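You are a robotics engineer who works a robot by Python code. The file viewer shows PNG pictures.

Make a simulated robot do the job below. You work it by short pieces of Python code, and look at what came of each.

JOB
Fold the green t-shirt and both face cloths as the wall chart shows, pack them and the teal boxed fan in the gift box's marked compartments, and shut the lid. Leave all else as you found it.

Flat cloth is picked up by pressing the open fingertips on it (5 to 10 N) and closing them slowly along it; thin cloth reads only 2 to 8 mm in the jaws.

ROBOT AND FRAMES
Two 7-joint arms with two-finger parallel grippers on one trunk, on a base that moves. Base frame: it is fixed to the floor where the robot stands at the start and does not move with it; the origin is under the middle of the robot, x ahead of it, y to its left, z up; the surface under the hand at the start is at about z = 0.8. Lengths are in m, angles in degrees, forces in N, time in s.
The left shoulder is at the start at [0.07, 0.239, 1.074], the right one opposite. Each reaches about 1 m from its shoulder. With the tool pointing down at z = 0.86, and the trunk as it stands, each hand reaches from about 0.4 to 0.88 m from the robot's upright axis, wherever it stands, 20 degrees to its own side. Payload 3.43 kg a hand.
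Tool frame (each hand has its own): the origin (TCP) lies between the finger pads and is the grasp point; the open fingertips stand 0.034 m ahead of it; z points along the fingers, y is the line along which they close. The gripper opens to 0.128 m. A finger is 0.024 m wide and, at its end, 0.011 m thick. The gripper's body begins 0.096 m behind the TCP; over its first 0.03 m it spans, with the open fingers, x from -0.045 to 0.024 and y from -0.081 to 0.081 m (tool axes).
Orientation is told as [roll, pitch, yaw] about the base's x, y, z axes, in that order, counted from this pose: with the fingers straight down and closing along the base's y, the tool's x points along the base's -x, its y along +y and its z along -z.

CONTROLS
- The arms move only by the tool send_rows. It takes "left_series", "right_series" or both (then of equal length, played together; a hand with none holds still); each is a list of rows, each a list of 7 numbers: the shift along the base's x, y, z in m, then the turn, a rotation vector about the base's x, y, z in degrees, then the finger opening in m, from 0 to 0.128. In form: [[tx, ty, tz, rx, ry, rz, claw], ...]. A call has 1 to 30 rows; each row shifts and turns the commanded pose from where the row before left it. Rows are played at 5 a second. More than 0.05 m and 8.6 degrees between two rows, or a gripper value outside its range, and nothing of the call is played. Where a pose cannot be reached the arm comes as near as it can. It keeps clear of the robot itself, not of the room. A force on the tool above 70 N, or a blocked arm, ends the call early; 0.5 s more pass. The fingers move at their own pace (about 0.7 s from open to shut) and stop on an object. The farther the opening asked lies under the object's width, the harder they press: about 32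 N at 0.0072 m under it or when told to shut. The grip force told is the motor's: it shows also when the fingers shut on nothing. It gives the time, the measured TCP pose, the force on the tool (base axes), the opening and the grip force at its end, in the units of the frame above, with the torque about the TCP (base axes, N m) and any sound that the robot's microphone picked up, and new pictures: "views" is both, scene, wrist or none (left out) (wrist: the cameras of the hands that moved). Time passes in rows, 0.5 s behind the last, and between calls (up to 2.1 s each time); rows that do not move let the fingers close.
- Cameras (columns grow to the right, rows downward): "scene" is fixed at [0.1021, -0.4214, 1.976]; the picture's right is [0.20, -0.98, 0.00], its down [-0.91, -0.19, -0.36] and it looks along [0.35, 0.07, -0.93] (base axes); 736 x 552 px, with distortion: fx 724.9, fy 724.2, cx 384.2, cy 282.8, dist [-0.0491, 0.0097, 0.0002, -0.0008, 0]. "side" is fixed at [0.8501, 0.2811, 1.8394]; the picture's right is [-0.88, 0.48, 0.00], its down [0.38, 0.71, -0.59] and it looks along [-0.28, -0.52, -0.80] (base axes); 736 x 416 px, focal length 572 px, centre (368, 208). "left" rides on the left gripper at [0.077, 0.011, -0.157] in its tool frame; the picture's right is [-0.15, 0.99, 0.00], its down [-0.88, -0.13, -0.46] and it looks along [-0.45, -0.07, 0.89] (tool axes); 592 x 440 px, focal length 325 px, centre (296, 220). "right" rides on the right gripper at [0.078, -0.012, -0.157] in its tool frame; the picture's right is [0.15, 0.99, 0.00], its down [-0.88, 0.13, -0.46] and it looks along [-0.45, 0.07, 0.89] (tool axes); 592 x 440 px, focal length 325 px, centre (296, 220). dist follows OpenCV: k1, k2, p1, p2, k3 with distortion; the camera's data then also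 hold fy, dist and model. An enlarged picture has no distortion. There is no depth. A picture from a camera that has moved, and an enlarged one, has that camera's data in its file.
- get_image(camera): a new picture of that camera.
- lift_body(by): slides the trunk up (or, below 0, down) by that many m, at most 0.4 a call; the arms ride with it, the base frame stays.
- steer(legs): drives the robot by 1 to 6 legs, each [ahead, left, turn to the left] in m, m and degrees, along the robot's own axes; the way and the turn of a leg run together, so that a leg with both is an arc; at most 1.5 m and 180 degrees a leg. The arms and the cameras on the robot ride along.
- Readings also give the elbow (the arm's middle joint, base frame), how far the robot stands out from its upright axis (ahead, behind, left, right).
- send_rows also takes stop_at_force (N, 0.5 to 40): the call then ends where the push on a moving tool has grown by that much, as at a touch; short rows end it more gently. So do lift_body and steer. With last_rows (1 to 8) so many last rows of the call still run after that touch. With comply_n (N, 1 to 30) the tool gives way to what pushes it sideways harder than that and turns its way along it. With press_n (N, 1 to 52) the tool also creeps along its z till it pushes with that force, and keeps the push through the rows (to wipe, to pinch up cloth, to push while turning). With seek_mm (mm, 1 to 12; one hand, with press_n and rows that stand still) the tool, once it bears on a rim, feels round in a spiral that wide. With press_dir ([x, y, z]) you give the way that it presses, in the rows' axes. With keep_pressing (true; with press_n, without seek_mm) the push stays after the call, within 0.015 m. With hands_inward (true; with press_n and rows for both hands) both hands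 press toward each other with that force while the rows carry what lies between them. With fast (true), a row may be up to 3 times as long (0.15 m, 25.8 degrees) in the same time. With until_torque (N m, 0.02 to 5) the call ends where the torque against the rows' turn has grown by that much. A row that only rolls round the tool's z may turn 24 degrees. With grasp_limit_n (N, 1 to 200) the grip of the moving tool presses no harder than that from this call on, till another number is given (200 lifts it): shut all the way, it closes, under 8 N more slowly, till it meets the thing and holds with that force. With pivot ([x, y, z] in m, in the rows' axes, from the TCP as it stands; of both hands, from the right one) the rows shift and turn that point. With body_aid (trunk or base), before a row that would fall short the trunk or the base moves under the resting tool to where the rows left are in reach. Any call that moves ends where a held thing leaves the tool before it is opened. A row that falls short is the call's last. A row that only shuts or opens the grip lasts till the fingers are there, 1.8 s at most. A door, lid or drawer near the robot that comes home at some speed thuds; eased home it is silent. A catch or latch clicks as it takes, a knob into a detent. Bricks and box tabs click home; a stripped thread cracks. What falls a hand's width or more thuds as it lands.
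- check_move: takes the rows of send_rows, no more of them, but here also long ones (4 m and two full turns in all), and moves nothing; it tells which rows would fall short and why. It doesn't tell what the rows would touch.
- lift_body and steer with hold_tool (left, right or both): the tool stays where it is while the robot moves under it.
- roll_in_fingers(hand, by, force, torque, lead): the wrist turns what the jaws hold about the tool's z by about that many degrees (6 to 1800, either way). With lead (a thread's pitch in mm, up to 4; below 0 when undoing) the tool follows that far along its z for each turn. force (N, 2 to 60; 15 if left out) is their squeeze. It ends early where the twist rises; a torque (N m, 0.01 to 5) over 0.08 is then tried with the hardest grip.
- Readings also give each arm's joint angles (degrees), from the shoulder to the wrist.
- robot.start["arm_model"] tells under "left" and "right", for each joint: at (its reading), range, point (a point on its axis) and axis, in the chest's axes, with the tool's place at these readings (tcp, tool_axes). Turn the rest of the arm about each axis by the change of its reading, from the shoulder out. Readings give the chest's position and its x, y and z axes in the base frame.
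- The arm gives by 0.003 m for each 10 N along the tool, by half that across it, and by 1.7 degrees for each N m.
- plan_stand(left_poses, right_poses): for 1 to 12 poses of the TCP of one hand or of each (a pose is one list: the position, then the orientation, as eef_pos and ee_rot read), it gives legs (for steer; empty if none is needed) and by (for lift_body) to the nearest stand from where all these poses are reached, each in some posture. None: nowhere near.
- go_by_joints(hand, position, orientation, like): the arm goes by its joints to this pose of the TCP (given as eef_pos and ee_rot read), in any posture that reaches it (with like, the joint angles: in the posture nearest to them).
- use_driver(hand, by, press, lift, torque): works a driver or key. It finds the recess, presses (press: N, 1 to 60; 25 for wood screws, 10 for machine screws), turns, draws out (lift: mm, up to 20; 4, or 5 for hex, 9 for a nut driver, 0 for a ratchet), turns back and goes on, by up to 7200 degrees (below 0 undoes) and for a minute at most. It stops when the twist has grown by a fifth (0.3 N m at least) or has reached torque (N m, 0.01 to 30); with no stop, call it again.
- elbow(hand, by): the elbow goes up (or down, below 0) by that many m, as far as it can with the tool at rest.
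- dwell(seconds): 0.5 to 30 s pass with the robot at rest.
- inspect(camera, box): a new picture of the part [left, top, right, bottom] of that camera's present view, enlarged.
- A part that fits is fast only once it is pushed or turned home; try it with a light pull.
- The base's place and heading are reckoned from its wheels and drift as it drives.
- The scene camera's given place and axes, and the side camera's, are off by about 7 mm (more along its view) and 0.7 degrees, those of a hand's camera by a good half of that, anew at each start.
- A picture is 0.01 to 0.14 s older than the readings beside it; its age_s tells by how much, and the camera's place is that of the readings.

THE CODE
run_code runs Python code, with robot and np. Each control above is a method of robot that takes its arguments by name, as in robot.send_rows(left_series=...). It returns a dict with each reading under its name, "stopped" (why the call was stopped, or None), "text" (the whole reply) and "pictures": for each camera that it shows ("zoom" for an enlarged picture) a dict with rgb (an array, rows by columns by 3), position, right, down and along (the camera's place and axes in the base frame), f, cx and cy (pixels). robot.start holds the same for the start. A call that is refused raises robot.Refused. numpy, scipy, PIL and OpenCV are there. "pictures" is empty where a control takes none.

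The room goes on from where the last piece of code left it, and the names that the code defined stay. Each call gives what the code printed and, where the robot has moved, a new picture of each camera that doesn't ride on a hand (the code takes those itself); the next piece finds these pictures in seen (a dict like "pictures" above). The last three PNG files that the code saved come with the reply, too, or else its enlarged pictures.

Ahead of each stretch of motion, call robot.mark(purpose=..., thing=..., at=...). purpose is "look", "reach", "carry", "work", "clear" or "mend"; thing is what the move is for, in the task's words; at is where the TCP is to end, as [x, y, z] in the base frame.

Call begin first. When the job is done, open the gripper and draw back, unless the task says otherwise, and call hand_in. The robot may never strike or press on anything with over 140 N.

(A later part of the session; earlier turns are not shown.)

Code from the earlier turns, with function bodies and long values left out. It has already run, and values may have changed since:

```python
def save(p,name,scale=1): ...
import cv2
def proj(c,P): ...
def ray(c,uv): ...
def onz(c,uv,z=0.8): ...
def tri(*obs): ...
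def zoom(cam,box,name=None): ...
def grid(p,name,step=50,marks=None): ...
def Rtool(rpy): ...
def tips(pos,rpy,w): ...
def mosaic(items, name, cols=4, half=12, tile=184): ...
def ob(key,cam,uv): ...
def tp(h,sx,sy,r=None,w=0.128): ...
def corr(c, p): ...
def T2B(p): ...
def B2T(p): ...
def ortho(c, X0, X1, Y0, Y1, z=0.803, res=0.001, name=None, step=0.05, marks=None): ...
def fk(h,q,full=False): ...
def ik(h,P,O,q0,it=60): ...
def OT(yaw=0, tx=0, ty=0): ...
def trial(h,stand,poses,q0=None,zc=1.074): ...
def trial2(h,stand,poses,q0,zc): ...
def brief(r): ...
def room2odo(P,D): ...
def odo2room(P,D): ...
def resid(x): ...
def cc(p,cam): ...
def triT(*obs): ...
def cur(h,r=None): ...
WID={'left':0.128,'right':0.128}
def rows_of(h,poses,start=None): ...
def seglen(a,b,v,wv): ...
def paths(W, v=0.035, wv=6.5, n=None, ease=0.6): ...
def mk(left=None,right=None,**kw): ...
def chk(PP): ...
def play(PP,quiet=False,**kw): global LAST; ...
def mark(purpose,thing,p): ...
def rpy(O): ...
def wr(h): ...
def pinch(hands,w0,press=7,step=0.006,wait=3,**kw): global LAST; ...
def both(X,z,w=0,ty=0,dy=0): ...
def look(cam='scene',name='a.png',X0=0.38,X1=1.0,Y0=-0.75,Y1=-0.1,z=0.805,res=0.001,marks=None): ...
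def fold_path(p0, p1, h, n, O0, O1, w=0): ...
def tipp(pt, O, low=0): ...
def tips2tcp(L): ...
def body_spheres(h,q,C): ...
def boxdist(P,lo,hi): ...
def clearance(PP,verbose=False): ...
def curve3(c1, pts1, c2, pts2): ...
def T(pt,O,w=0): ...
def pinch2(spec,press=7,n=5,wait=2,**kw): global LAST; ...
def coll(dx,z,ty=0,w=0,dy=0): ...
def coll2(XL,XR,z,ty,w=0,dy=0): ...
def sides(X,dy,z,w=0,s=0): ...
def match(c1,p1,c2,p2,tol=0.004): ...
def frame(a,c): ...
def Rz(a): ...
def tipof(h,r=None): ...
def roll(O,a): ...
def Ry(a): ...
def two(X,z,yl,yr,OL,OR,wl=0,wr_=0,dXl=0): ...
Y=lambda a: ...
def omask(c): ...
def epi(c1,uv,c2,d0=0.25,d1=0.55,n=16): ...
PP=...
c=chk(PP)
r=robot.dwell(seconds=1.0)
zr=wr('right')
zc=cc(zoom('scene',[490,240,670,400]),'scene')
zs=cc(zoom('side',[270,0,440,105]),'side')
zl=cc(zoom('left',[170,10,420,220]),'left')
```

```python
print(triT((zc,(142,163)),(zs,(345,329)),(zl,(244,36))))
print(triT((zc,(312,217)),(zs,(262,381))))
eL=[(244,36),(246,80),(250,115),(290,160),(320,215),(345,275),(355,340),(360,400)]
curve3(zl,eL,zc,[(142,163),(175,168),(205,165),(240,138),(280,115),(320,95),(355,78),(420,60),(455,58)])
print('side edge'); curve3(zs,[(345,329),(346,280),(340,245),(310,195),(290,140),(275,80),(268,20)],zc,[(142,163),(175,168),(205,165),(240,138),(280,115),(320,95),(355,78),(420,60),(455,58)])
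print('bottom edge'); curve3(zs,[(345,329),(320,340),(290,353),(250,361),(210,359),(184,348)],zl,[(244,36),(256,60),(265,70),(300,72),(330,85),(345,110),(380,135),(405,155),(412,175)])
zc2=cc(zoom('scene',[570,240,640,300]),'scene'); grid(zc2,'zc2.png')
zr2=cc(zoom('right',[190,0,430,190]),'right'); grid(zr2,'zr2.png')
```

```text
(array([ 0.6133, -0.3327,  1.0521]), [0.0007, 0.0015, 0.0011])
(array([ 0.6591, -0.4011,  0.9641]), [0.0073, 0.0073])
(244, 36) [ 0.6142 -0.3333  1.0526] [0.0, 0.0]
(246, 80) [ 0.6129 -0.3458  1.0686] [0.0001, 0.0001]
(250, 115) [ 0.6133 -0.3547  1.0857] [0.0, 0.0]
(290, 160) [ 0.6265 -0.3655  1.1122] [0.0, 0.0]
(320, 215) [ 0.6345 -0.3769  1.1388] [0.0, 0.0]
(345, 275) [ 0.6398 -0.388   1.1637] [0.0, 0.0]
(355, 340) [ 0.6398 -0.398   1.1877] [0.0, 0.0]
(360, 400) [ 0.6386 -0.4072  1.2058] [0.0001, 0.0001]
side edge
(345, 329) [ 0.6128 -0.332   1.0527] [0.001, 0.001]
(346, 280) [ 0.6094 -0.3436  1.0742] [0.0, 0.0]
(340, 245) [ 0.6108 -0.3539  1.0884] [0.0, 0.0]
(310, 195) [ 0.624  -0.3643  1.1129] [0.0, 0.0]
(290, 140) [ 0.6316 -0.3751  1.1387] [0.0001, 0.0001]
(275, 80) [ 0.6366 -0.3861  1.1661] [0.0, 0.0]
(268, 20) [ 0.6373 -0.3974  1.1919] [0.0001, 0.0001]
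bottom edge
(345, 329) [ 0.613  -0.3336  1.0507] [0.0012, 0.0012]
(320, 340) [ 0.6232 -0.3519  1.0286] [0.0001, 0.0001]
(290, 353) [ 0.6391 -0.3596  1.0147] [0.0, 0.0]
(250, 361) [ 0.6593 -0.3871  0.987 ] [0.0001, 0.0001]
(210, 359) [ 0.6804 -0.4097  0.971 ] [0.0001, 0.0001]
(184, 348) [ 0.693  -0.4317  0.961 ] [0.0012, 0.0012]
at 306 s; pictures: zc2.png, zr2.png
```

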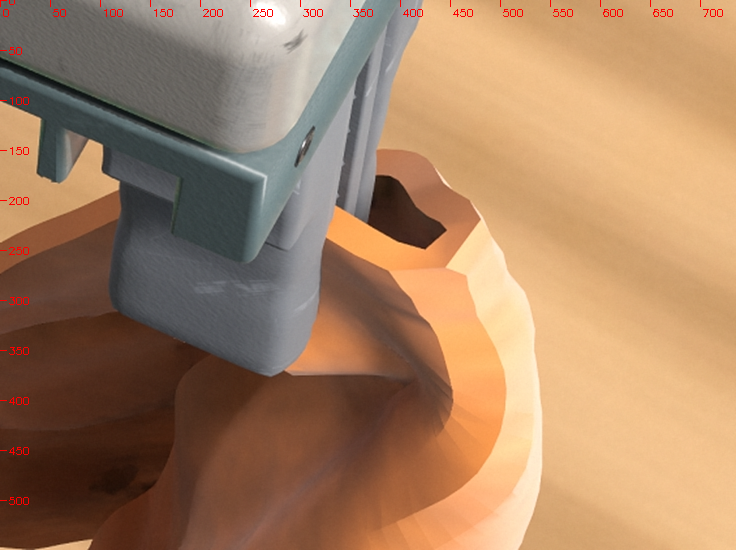

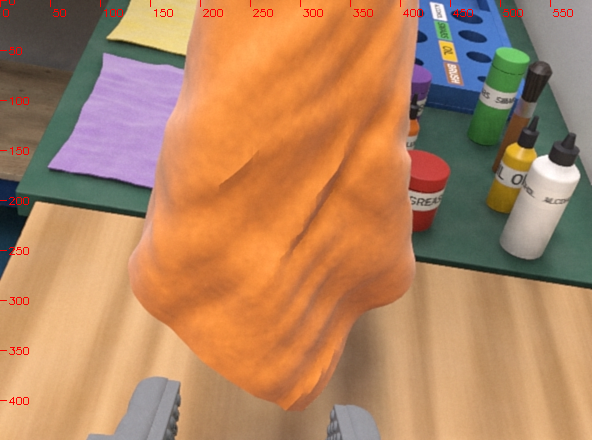

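```python
for tot,pt in ((-180,(0.60,-0.40,1.20)),(-170,(0.60,-0.40,1.20)),(-160,(0.60,-0.40,1.20))):
    W=[T(np.array((0.62,-0.40,1.20))*(1-s)+np.array(pt)*s,OT(-90+tot*s,-12+12*s)) for s in (0.25,0.5,0.75,1)]
    PP=mk(left=W)
    c=chk(PP); print(tot,len(PP['left']),c['text'][:400]); clearance(PP)
print(robot.start['arm_model']['left'].keys() if isinstance(robot.start['arm_model']['left'],dict) else robot.start['arm_model']['left'])
```

```text
29 rows: every row is in reach
-180 29 every row is in reach
{'-ikerr left': (-0.025, 28)} end q [ 104.   17.  -64.  105.  112. -113. -170.] [ 86.  70. -97. 116. -32.  44. -76.]
28 rows: every row is in reach
-170 28 every row is in reach
{} end q [ 110.   19.  -72.  103.  115. -108. -169.] [ 86.  70. -97. 116. -32.  44. -76.]
26 rows: every row is in reach
-160 26 every row is in reach
{} end q [ 118.   20.  -84.  103.  120.  -99. -164.] [ 86.  70. -97. 116. -32.  44. -76.]
dict_keys(['at', 'range', 'point', 'axis', 'slides', 'tcp', 'tool_axes'])
at 307 s; pictures: scene, side
```

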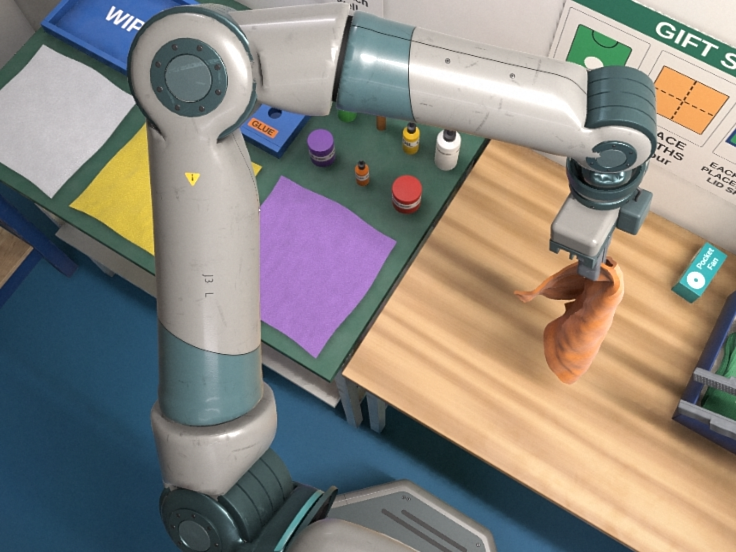

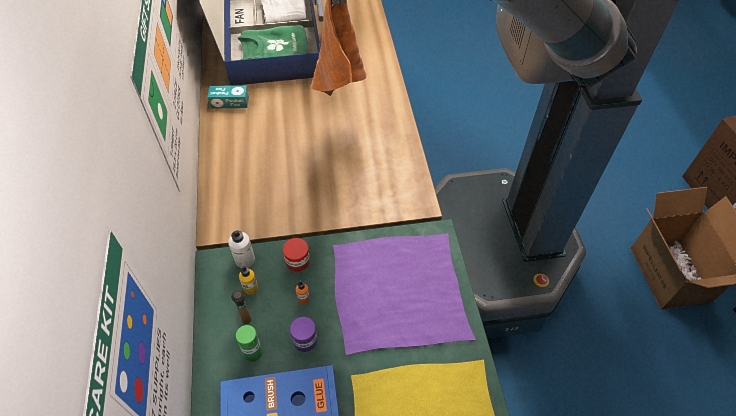

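```python
tot=-165; S=(0.25,0.5,0.75,1)
W=[T(np.array((0.62,-0.40,1.20))*(1-s)+np.array((0.60,-0.40,1.20))*s,OT(-90+tot*s,-12+9*s)) for s in S]
WR=[T(np.array((0.62,-0.60,1.02))*(1-s)+np.array((0.655,-0.555,1.085))*s,Rz(18*s)@OT(-90,65+3*s),0.036) for s in S]
PP=mk(left=W,right=WR,wv=7.5)
c=chk(PP); print(len(PP['left']),c['text'][:400]); clearance(PP)
if 'every row' in c['text']:
    mark('work','orange face cloth',PP['left'][-1][0])
    r=play(PP)
    r=robot.dwell(seconds=1.0); LAST=r
    zr=cc(zoom('right',[160,0,440,210]),'right'); grid(zr,'zr.png')
    zc=cc(zoom('scene',[500,230,700,400]),'scene'); grid(zc,'zc.png')
    zl=cc(zoom('left',[170,10,420,220]),'left'); grid(zl,'zl.png')
```

```text
24 rows: every row is in reach
24 every row is in reach
{} end q [ 117.   22.  -82.  104.  119.  -97. -169.] [ 89.  54. -92.  97. -24.  66. -82.]
t 312.1 stopped None
left T [ 0.5996 -0.3982  1.2331] rot [0.9, 3.0, 85.5] F [0.7, -0.2, -0.6] w 0.0031 g 19.1 q [117.1, 22.4, -81.8, 104.7, 119.5, -97.3, -168.0] elb [ 0.55 -0.06  1.39]
right T [ 0.6656 -0.5846  1.0985] rot [0.2, 67.9, -91.7] F [-0.5, 1.0, -0.3] w 0.0374 g 0.0 q [88.8, 54.7, -90.2, 98.4, -24.9, 65.5, -80.9] elb [ 0.46 -1.    1.2 ]
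left joints allow a turn about the tool's z of: [10.0, -360.0]
right joints allow a turn about the tool's z of: [290.0, -120.0]
at 314 s; pictures: scene, side, zr.png, zc.png, zl.png
```

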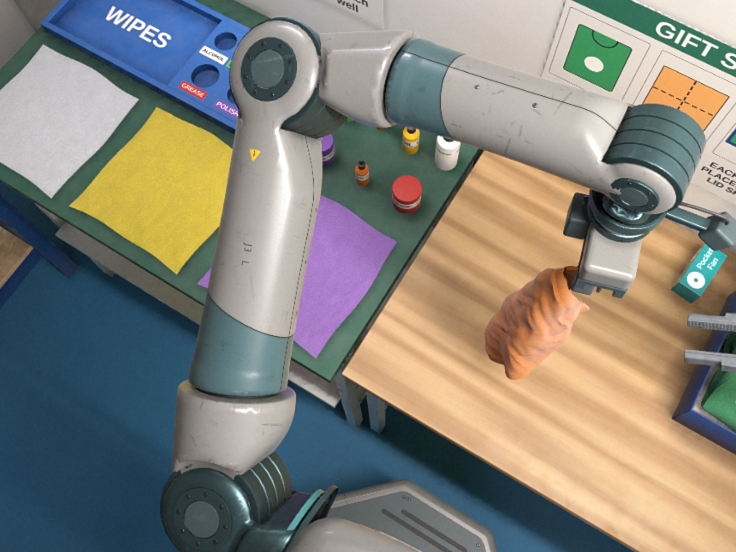

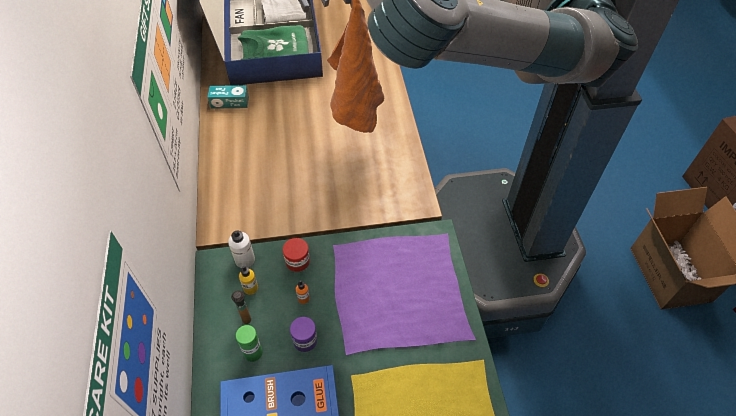

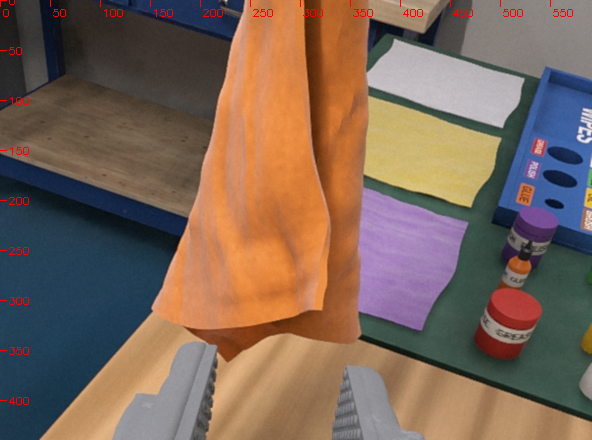

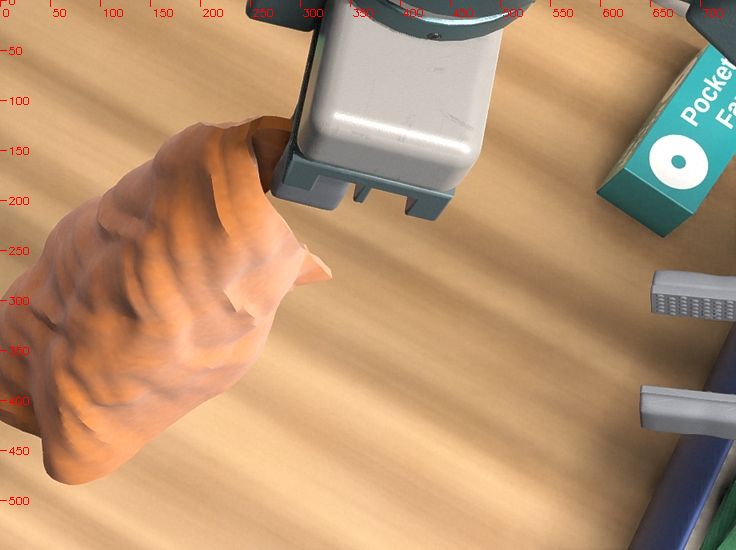

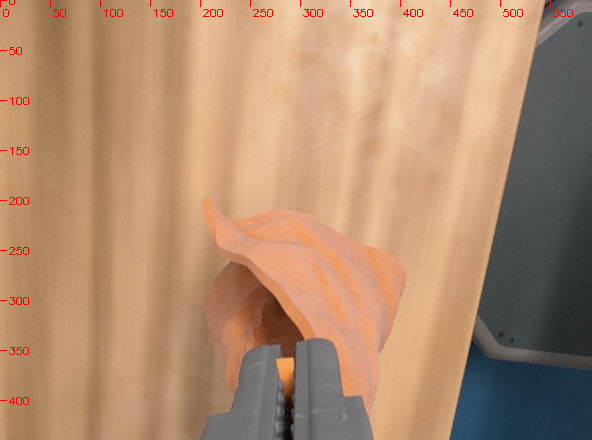

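```python
print(triT((zr,(320,309)),(zl,(204,198))),triT((zr,(320,309)),(zc,(331,277))))
print('e1'); curve3(zr,[(320,309),(325,270),(327,220),(315,170),(308,110),(303,50)],zl,[(204,198),(213,220),(219,245),(245,260),(275,290),(305,335),(330,400)])
print('bottom'); curve3(zr,[(320,309),(290,313),(250,323),(200,328),(155,312)],zl,[(204,198),(220,212),(235,220),(280,210),(310,215),(345,237),(390,252),(404,275)])
def cornermask(p):
    h=cv2.cvtColor(p['rgb'],cv2.COLOR_RGB2HSV); return (h[...,0]>4)&(h[...,0]<16)&(h[...,1]>150)
for i in range(4):
    z=zoom('right',[160,0,440,210]); m=cornermask(z); ys,xs=np.nonzero(m[100:300,:420]); print(xs.mean(),xs.min(),xs.max())
zr=cc(z,'right'); grid(zr,'zr.png')
zl=cc(zoom('left',[170,10,420,220]),'left'); grid(zl,'zl.png')
```

```text
(array([ 0.6433, -0.4352,  1.0326]), [0.0049, 0.0049]) (array([ 0.6389, -0.4386,  1.0333]), [0.0002, 0.0002])
e1
(320, 309) [ 0.632  -0.4043  1.008 ] [0.0, 0.0]
(325, 270) [ 0.6313 -0.4092  1.0351] [0.0001, 0.0001]
(327, 220) [ 0.6279 -0.4131  1.0635] [0.0, 0.0]
(315, 170) [ 0.6172 -0.4102  1.0832] [0.0, 0.0]
(308, 110) [ 0.6091 -0.4087  1.1067] [0.0, 0.0]
(303, 50) [ 0.6018 -0.4046  1.1272] [0.0, 0.0]
bottom
(320, 309) [ 0.6363 -0.4255  1.0237] [0.0, 0.0]
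(290, 313) [ 0.6219 -0.427   1.0163] [0.0001, 0.0001]
(250, 323) [ 0.6022 -0.4294  1.0034] [0.0001, 0.0001]
(200, 328) [ 0.5682 -0.4161  0.9764] [0.0, 0.0]
(155, 312) [ 0.5291 -0.3962  0.9586] [0.0003, 0.0003]
286.17672656337925 170 366
286.37051537853404 170 365
286.3678904604273 171 365
286.00183109118086 170 365
at 314 s; pictures: zr.png, zl.png
```

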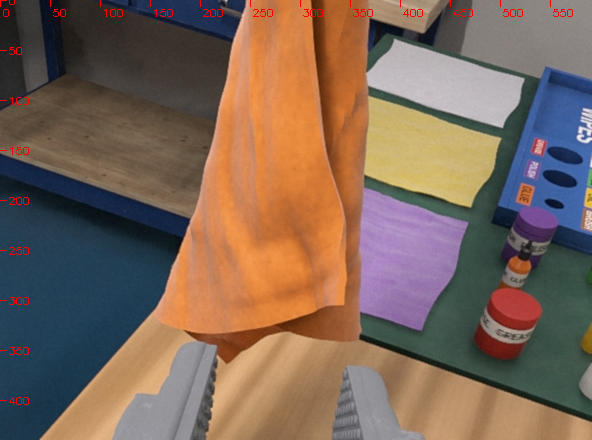

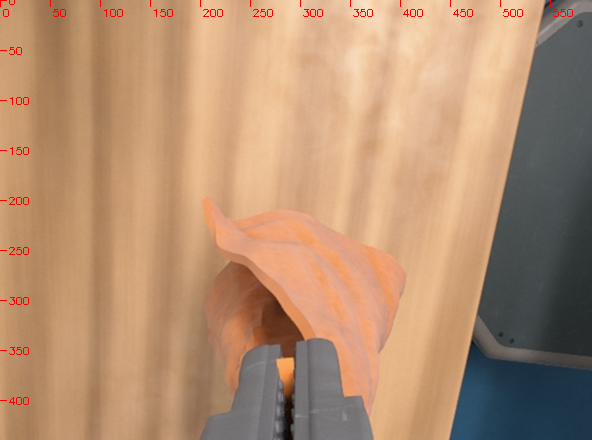

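```python
ims=[]
def snap():
    return cc(zoom('right',[160,0,440,210]),'right'),cc(zoom('left',[170,10,420,220]),'left'),cc(zoom('scene',[500,230,700,400]),'scene')
SS=[]
for i in range(3):
    r=robot.dwell(seconds=0.5); LAST=r; SS.append(snap())
rows=[np.hstack([s[0]['rgb'][180:380,200:420],s[1]['rgb'][150:350,150:370],s[2]['rgb'][180:380,200:420]]) for s in SS]
im=np.vstack(rows); im=cv2.resize(im,None,fx=1.5,fy=1.5); save(im,'s.png'); print(r['text'].split('\n')[0])
```

```text
t: 315.7
at 316 s; pictures: scene, side, s.png
```

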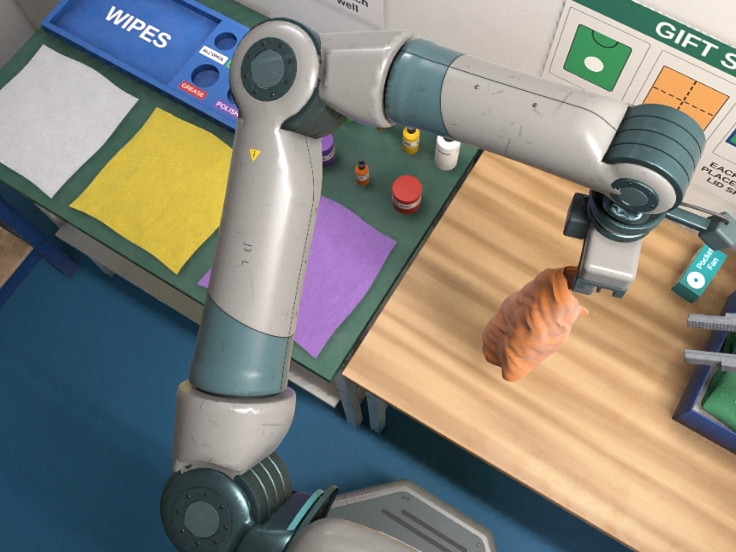

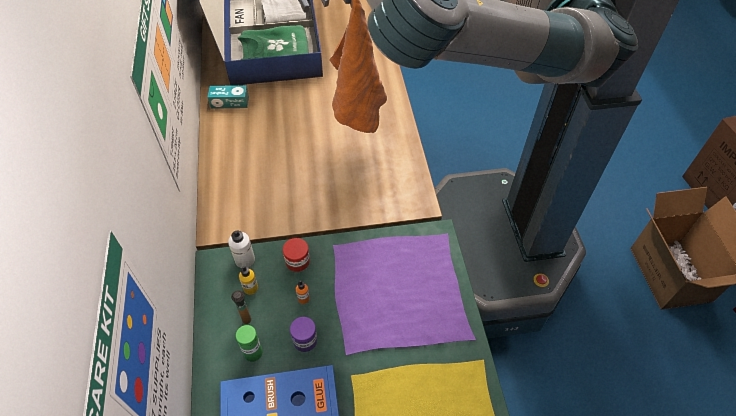

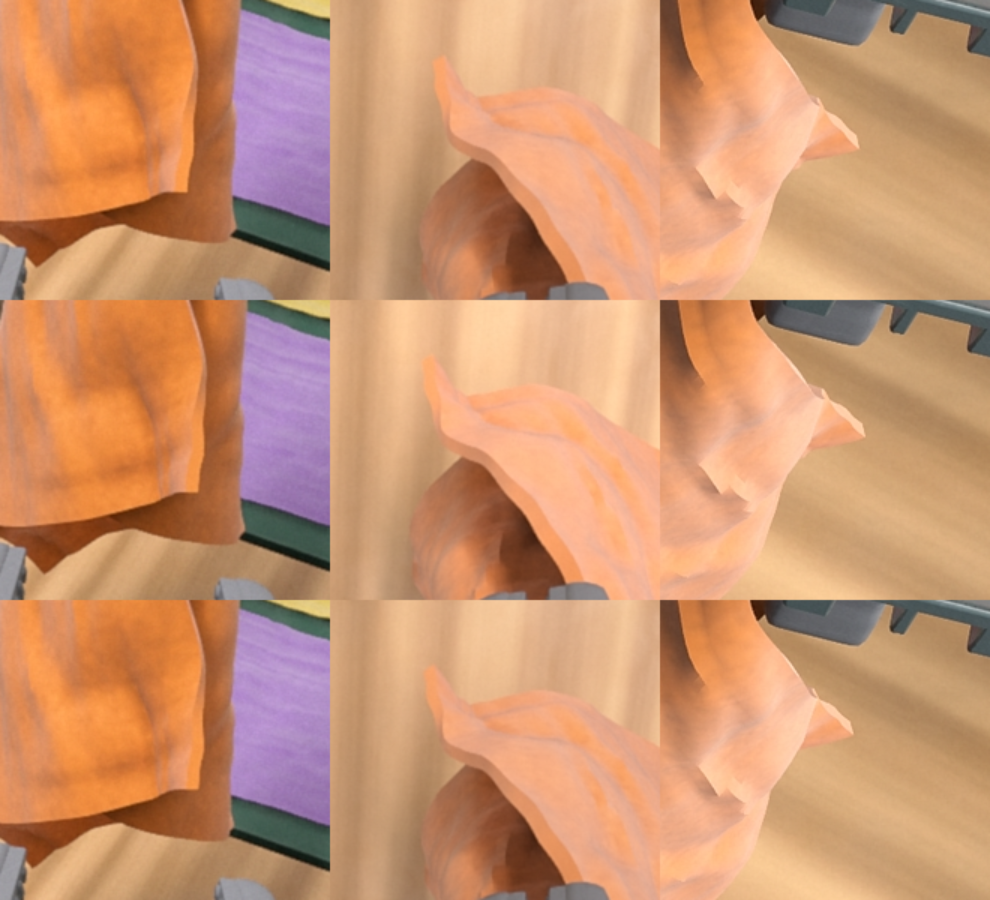

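```python
zr,zl,zc=SS[2]
print(triT((zr,(330,306)),(zl,(218,194)),(zc,(329,269))))
grid(zl,'zl.png'); grid(zr,'zr.png')
```

```text
(array([ 0.6417, -0.4362,  1.0345]), [0.0014, 0.0007, 0.0007])
at 316 s; pictures: zl.png, zr.png
```

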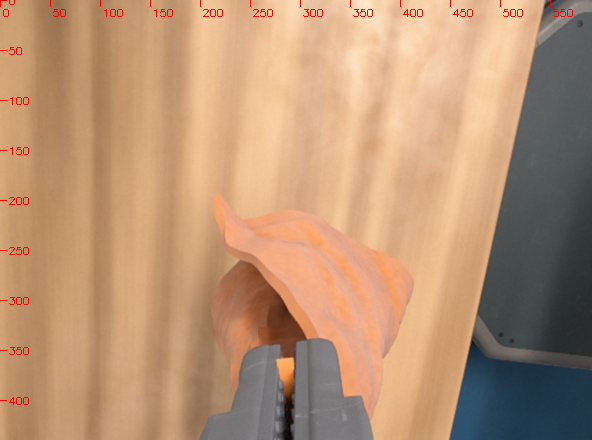

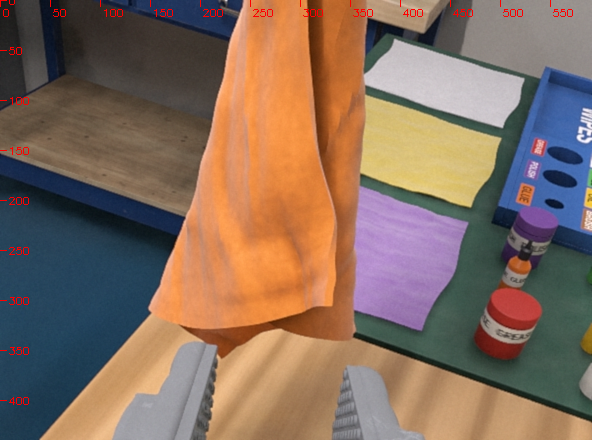

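```python
print('bottom'); curve3(zr,[(330,306),(312,307),(290,313),(250,321),(200,328)],zl,[(218,194),(228,207),(242,219),(265,215),(293,210),(320,218),(350,237),(395,254),(412,280)])
print('e1 (scene)'); curve3(zc,[(329,269),(326,259),(315,250),(303,241)],zl,[(218,194),(221,215),(227,245),(250,261),(280,292),(305,335)])
print('e1 (right)'); curve3(zr,[(333,290),(334,270),(335,240),(333,210),(323,170)],zc,[(329,269),(326,259),(315,250),(303,241),(285,220),(265,195)])
grid(zc,'zc.png',marks=proj(zc,T2B([[0.6417,-0.4362,1.0345]])))
```

```text
bottom
(330, 306) [ 0.642  -0.4363  1.035 ] [0.001, 0.001]
(312, 307) [ 0.6326 -0.4275  1.0248] [0.0, 0.0]
(290, 313) [ 0.6218 -0.4263  1.0159] [0.0, 0.0]
(250, 321) [ 0.6024 -0.4306  1.0056] [0.0, 0.0]
(200, 328) [ 0.5688 -0.4174  0.9777] [0.0, 0.0]
e1 (scene)
(329, 269) [ 0.641  -0.4362  1.0346] [0.0, 0.0]
(326, 259) [ 0.6385 -0.4321  1.0481] [0.0, 0.0]
(315, 250) [ 0.6359 -0.4258  1.0568] [0.0, 0.0]
(303, 241) [ 0.6329 -0.4192  1.0659] [0.0, 0.0]
e1 (right)
(333, 290) [ 0.6418 -0.4317  1.0411] [0.0, 0.0]
(334, 270) [ 0.6392 -0.4274  1.0487] [0.0, 0.0]
(335, 240) [ 0.6353 -0.421   1.0598] [0.0, 0.0]
(333, 210) [ 0.6308 -0.4177  1.0718] [0.0, 0.0]
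(323, 170) [ 0.623  -0.4186  1.0886] [0.0, 0.0]
at 316 s; pictures: zc.png
```

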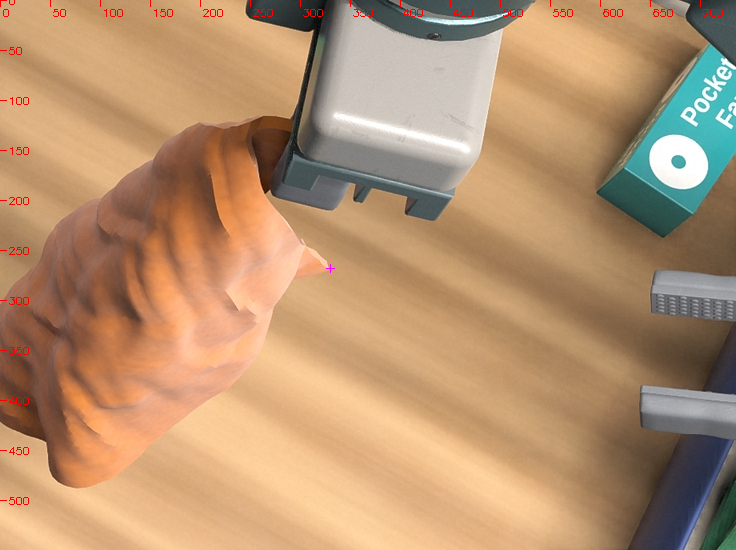

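```python
O=Rz(44)@OT(-90,70); Pc=np.array([0.641,-0.4368,1.0345]); a=O[:,2]; u=O[:,0]; print(a,u)
G=Pc+a*0.021+u*0.008
PP=mk(right=[T(G-a*0.07,Rz(38)@OT(-90,70),0.034),T(G-a*0.035,O,0.034),T(G,O,0.034)],v=0.03)
c=chk(PP); print(len(PP['right']),c['text'][:400]); clearance(PP)
if 'every row' in c['text']:
    mark('reach','orange face cloth',PP['right'][-1][0])
    r=play(PP)
    zr=cc(zoom('right',[190,80,410,243]),'right'); grid(zr,'zr.png')
    zc=cc(zoom('scene',[540,260,660,350]),'scene'); grid(zc,'zc.png')
    zl=cc(zoom('left',[170,10,420,220]),'left'); grid(zl,'zl.png')
```

```text
[-0.6528  0.676  -0.342 ] [-0.2376  0.246   0.9397]
7 rows: every row is in reach
7 every row is in reach
{} end q [ 117.   22.  -82.  105.  120.  -97. -168.] [ 83.  29. -91.  82. -25.  80. -92.]
t 318.1 stopped None
left T [ 0.5996 -0.3974  1.2331] rot [1.0, 3.1, 85.5] F [0.4, 0.4, -0.7] w 0.0031 g 19.1 q [117.7, 22.5, -82.7, 104.8, 119.9, -96.6, -168.4] elb [ 0.54 -0.06  1.4 ]
right T [ 0.6472 -0.443   1.0464] rot [0.2, 69.9, -65.8] F [0.3, 1.3, 0.1] w 0.0343 g 0.1 q [84.4, 29.9, -92.1, 83.7, -24.0, 78.3, -91.7] elb [ 0.57 -0.86  1.16]
right joints allow a turn about the tool's z of: [300.0, -100.0]
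at 318 s; pictures: scene, side, zr.png, zc.png, zl.png
```

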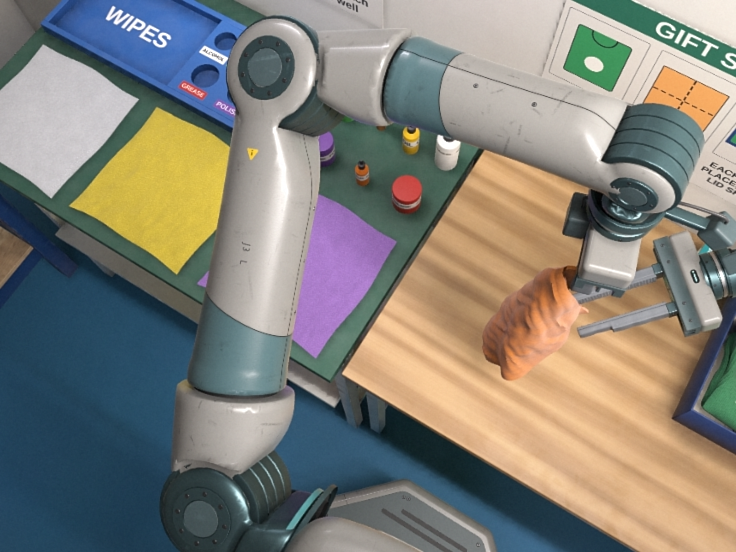

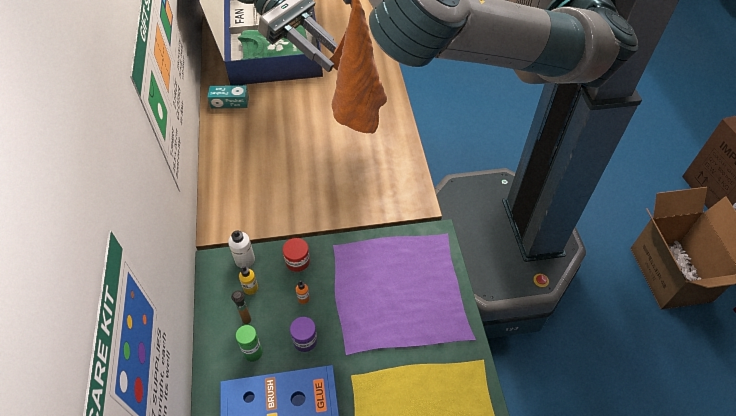

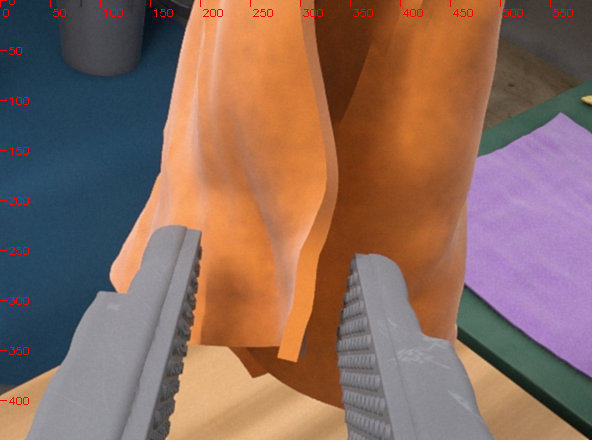

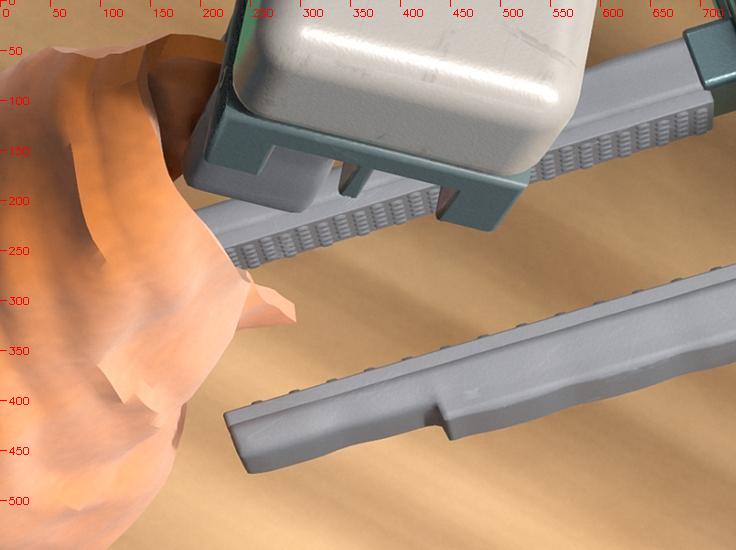

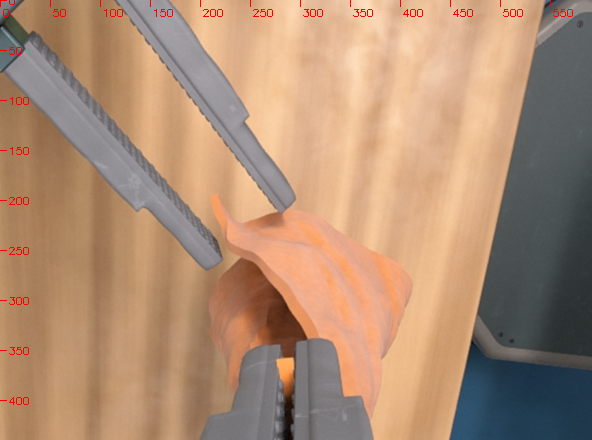

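```python
r=robot.send_rows(right_series=[[0,0,0,0,0,0,0.018],[0,0,0,0,0,0,0.0]],grasp_limit_n=20); LAST=r; WID['right']=0; brief(r)
PP=mk(left=[T((0.60,-0.385,1.185),OT(-200,-3)),T((0.60,-0.355,1.15),OT(-145,-4)),T((0.60,-0.325,1.10),OT(-90,-5))],
      right=[T((0.625,-0.465,1.06),Rz(30)@OT(-90,58)),T((0.615,-0.505,1.085),Rz(14)@OT(-90,38)),T((0.60,-0.515,1.10),OT(-90,15))],wv=7.5)
c=chk(PP); print(len(PP['right']),c['text'][:400]); clearance(PP)
zr=cc(zoom('right',[190,80,410,243]),'right'); grid(zr,'zr.png')
```

```text
t 319.7 stopped None
left T [ 0.5996 -0.3975  1.2332] rot [1.0, 3.1, 85.5] F [0.1, 0.6, -1.0] w 0.0031 g 19.3 q [117.7, 22.5, -82.7, 104.8, 119.9, -96.6, -168.4] elb [ 0.54 -0.06  1.4 ]
right T [ 0.6472 -0.4438  1.0458] rot [-0.1, 70.1, -66.0] F [0.3, 1.2, 0.2] w 0.0031 g 18.7 q [84.2, 30.0, -92.1, 83.6, -23.9, 78.4, -91.8] elb [ 0.57 -0.86  1.16]
24 rows: every row is in reach
24 every row is in reach
{} end q [ 134.   30. -119.  118.  124.  -66.  -18.] [ 130.   35. -115.  120.  -57.   61.  -18.]
at 320 s; pictures: scene, side, zr.png
```

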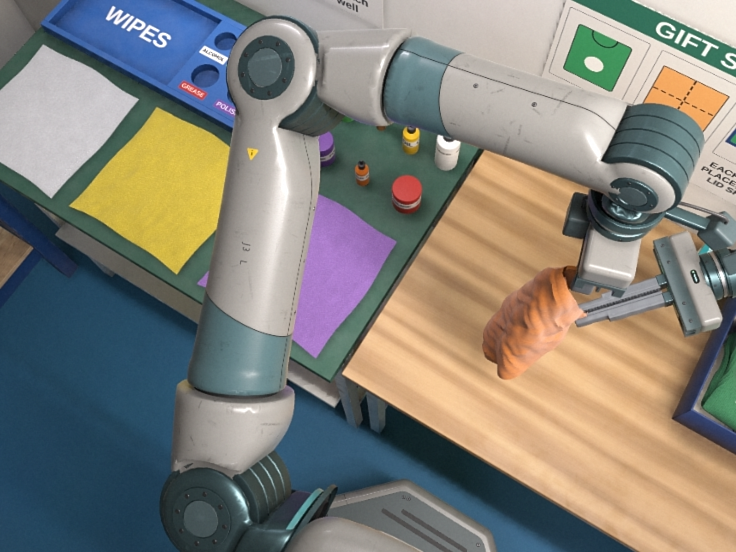

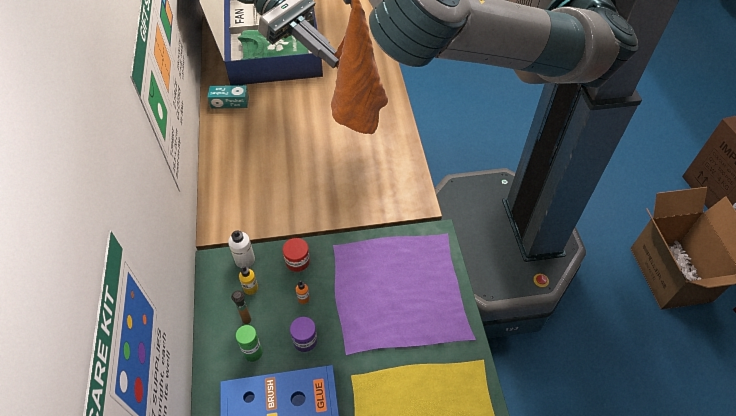

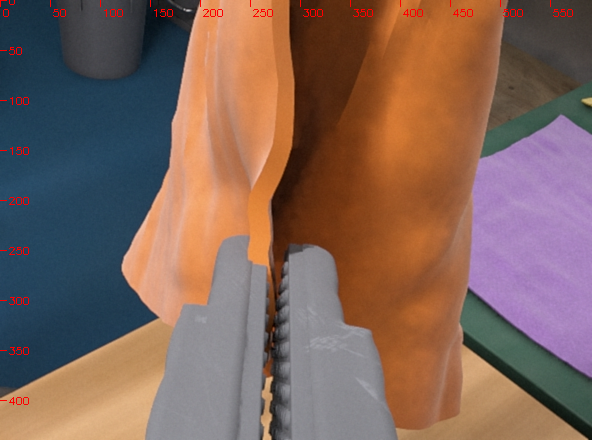

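```python
mark('work','orange face cloth',PP['right'][-1][0])
r=play(PP)
zc=cc(zoom('scene',[440,200,700,420]),'scene'); grid(zc,'zc.png')
zl=wr('left'); grid(zl,'zl.png'); zr=wr('right'); grid(zr,'zr.png')
```

```text
t 325.5 stopped None
left T [ 0.6001 -0.3214  1.1341] rot [-0.3, -4.7, -110.1] F [0.2, 0.3, -0.2] w 0.0031 g 19.4 q [134.4, 30.1, -118.9, 118.0, 124.6, -67.0, -18.6] elb [ 0.47 -0.    1.46]
right T [ 0.5999 -0.5232  1.1325] rot [-0.3, 14.6, -109.6] F [0.1, 0.7, -0.4] w 0.0031 g 18.5 q [130.1, 35.1, -114.6, 119.7, -56.6, 61.9, -17.9] elb [ 0.48 -0.89  1.43]
left joints allow a turn about the tool's z of: [170.0, -210.0]
right joints allow a turn about the tool's z of: [220.0, -160.0]
at 326 s; pictures: scene, side, zc.png, zl.png, zr.png
```

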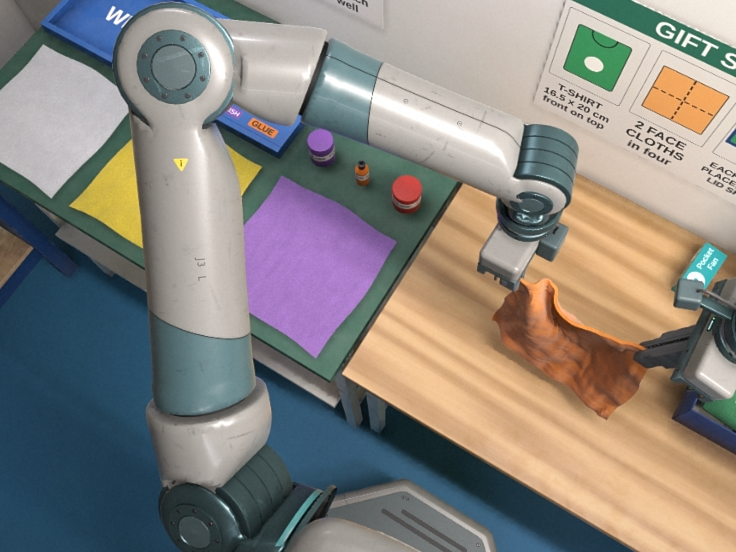

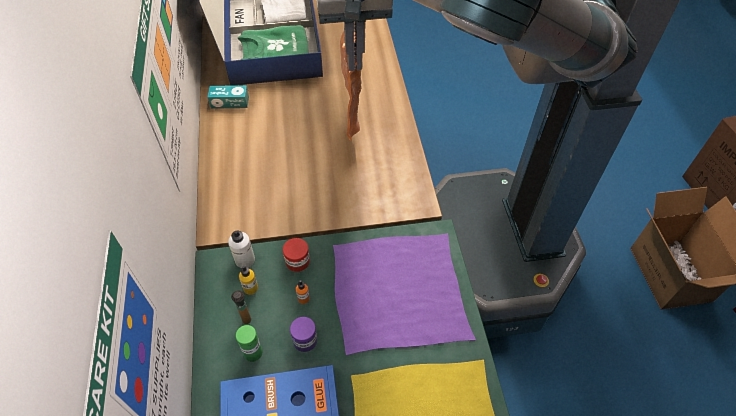

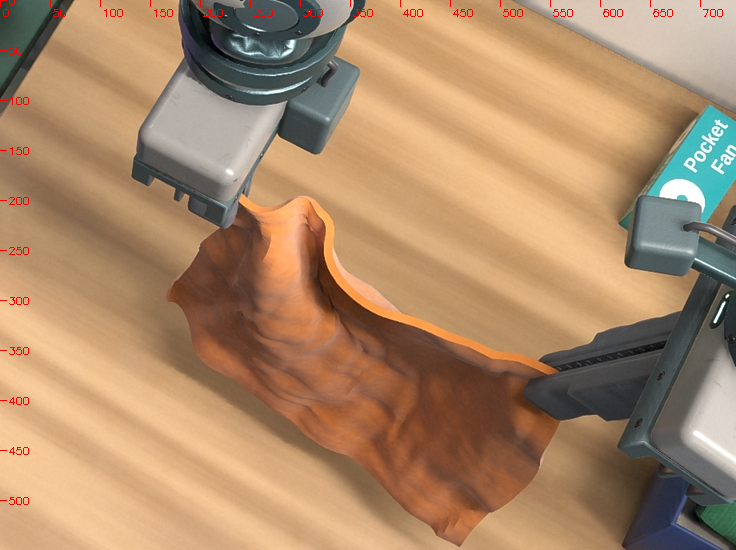

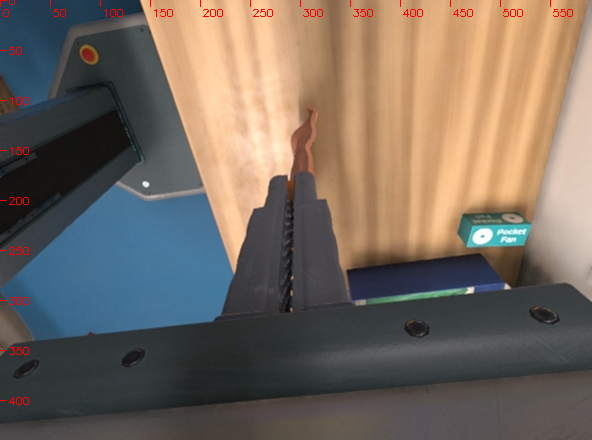

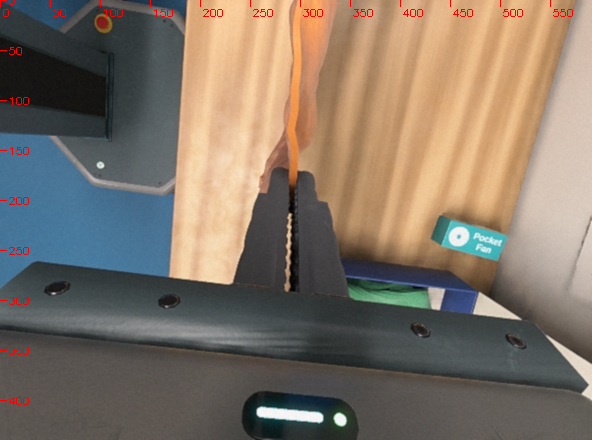

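```python
zs=cc(zoom('side',[300,20,420,150]),'side'); grid(zs,'zs.png')
zl2=cc(zoom('left',[240,90,360,200]),'left'); grid(zl2,'zl2.png')
print(triT((zc,(168,297)),(zl,(312,109))),triT((zc,(460,546)),(zr,(262,190))))
def onX(c,uv,X):
    P0=B2T(np.array(c['position'])); P1=B2T(onz(c,uv,0.9)); s=(X-P0[0])/(P1[0]-P0[0]); return P0+s*(P1-P0)
for uv in [(168,297),(200,357),(330,445),(460,546),(240,198),(380,310),(450,337),(550,372),(555,425)]: print(uv,np.round(onX(zc,uv,0.60),3))
```

```text
(array([ 0.6186, -0.3238,  0.8849]), [0.0052, 0.0052]) (array([ 0.5707, -0.5487,  0.8787]), [0.0006, 0.0006])
(168, 297) [ 0.6   -0.322  0.928]
(200, 357) [ 0.6   -0.356  0.856]
(330, 445) [ 0.6   -0.456  0.832]
(460, 546) [ 0.6   -0.564  0.782]
(240, 198) [ 0.6   -0.335  1.119]
(380, 310) [ 0.6   -0.425  1.078]
(450, 337) [ 0.6   -0.461  1.093]
(550, 372) [ 0.6   -0.508  1.116]
(555, 425) [ 0.6   -0.533  1.057]
at 326 s; pictures: zs.png, zl2.png
```

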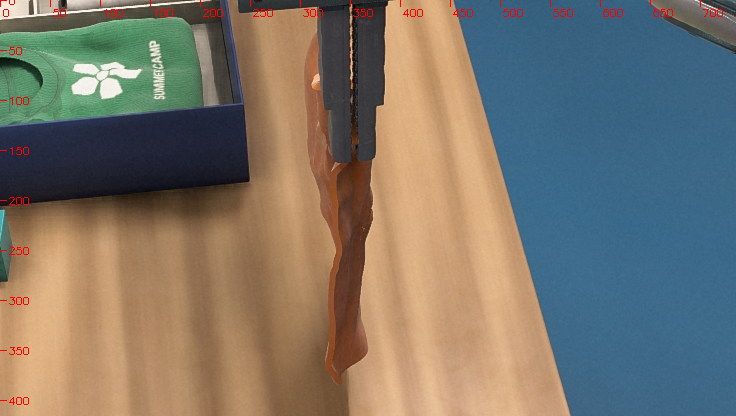

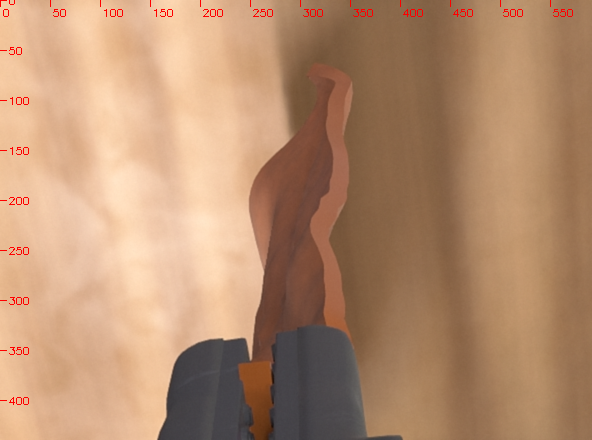

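```python
OL=OT(-90,-5); OR=OT(-90,15)
W=[(0.605,1.05,-0.317,-0.523),(0.625,1.018,-0.313,-0.526),(0.67,0.997,-0.313,-0.526),(0.735,0.965,-0.313,-0.526),(0.797,0.925,-0.313,-0.526)]
PP=mk(left=[T((X,yl,z),OL) for X,z,yl,yr in W],right=[T((X,yr,z),OR) for X,z,yl,yr in W],v=0.02)
c=chk(PP); print(len(PP['right']),c['text'][:400]); clearance(PP)
if 'every row' in c['text']:
    mark('work','orange face cloth',PP['right'][-1][0])
    r=play(PP)
    c0=look('scene','a.png',0.55,0.9,-0.65,-0.22,z=0.805,res=0.0006)
    c1=look('side','b.png',0.55,0.9,-0.65,-0.22,z=0.805,res=0.0006)
```

```text
16 rows: every row is in reach
16 every row is in reach
{} end q [ 109.   21. -125.   83.  116.  -62.  -39.] [ 105.   26. -119.   84.  -63.   58.  -42.]
t 330.3 stopped None
left T [ 0.7969 -0.3101  0.959 ] rot [0.2, -5.3, -109.4] F [-0.1, 0.7, 0.0] w 0.0031 g 19.7 q [109.6, 21.6, -124.7, 84.8, 115.6, -61.7, -38.4] elb [ 0.58 -0.06  1.32]
right T [ 0.797  -0.5344  0.9585] rot [0.0, 14.9, -109.9] F [-0.2, 0.7, 0.3] w 0.0031 g 18.5 q [106.0, 26.0, -119.2, 85.7, -62.9, 58.0, -41.2] elb [ 0.57 -0.83  1.3 ]
left joints allow a turn about the tool's z of: [130.0, -220.0]
right joints allow a turn about the tool's z of: [230.0, -130.0]
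at 330 s; pictures: scene, side, a.png, b.png
```

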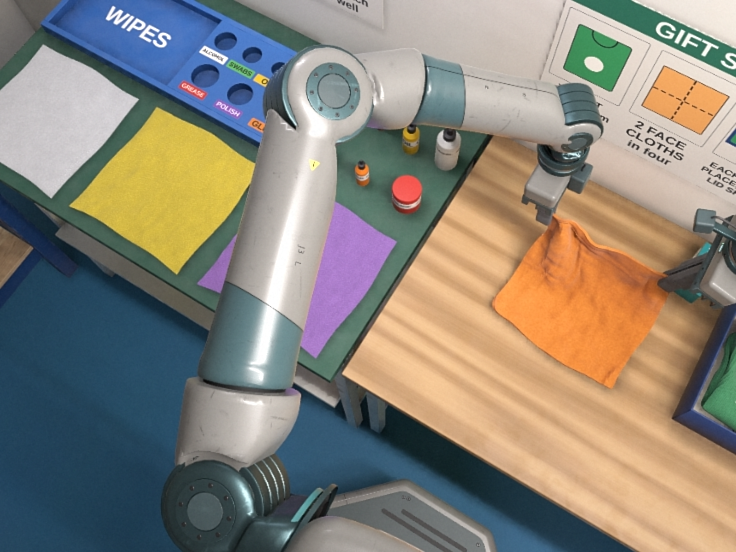

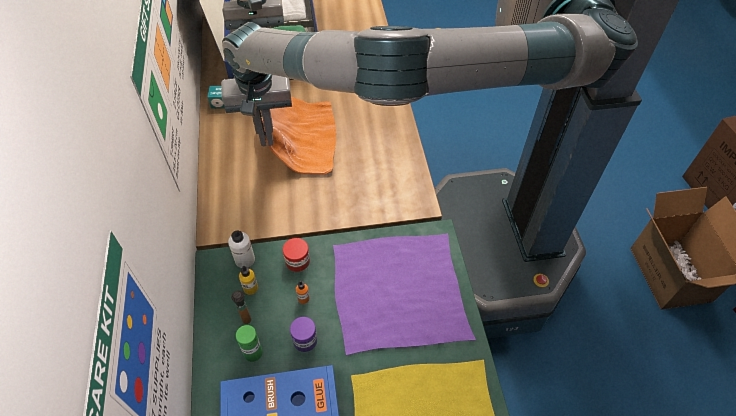

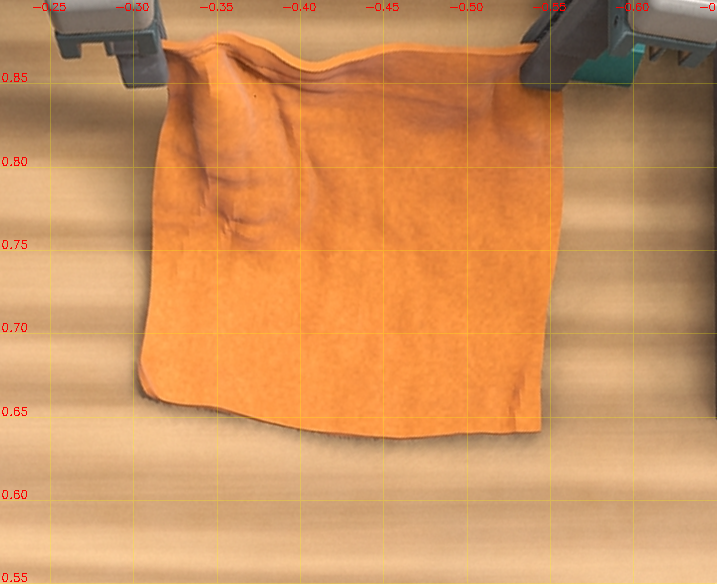

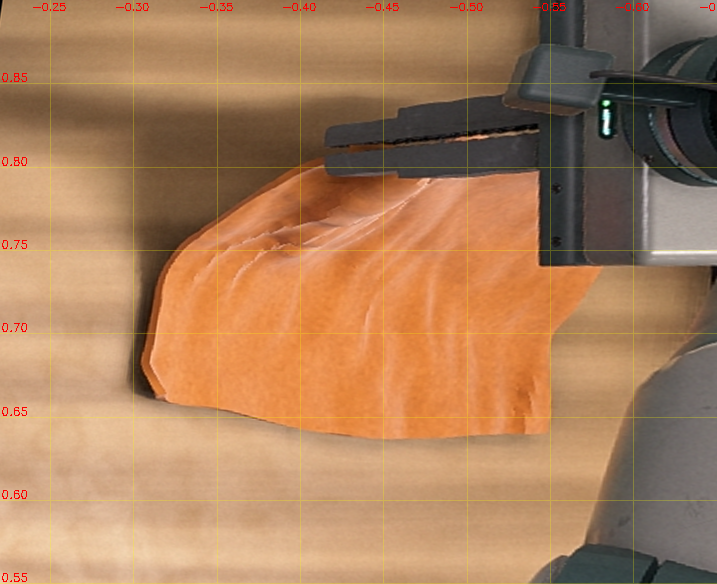

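```python
W=[(0.785,0.908,-6),(0.742,0.893,-15),(0.696,0.862,-25),(0.664,0.823,-33)]
Lw=[T((X+0.008,-0.315-0.004*k/3,z),OT(-90,-5-1*k,ty)) for k,(X,z,ty) in enumerate(W)]
Rw=[T((X-0.007,-0.528-0.004*k/3,z),OT(-90,15+1*k,ty)) for k,(X,z,ty) in enumerate(W)]
PP=mk(left=Lw,right=Rw,v=0.018,wv=4)
c=chk(PP); print(len(PP['right']),c['text'][:400]); clearance(PP)
if 'every row' in c['text']:
    mark('work','orange face cloth',PP['right'][-1][0])
    r=play(PP)
    c0=look('scene','a.png',0.55,0.9,-0.65,-0.22,z=0.81,res=0.0006)
    c1=look('side','b.png',0.55,0.9,-0.65,-0.22,z=0.81,res=0.0006)
    zr=wr('right'); grid(zr,'zr.png')
```

```text
13 rows: every row is in reach
13 every row is in reach
{} end q [ 101.   26. -136.  132.   30.  -63.   40.] [  93.   36. -128.  134. -158.   60.   34.]
t 333.5 stopped None
left T [ 0.6537 -0.3143  0.8512] rot [33.1, -7.6, -112.3] F [1.0, 0.8, 0.7] w 0.0031 g 19.6 q [93.8, 31.9, -125.3, 131.9, 31.6, -68.3, 29.1] elb [0.56 0.01 1.21]
right T [ 0.6389 -0.5416  0.8502] rot [34.2, 17.1, -104.4] F [0.6, 0.1, 0.1] w 0.0031 g 18.8 q [85.5, 40.3, -118.2, 134.5, -155.8, 63.4, 25.8] elb [ 0.53 -0.93  1.16]
left joints allow a turn about the tool's z of: [220.0, -250.0]
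right joints allow a turn about the tool's z of: [230.0, -220.0]
at 333 s; pictures: scene, side, a.png, b.png, zr.png
```

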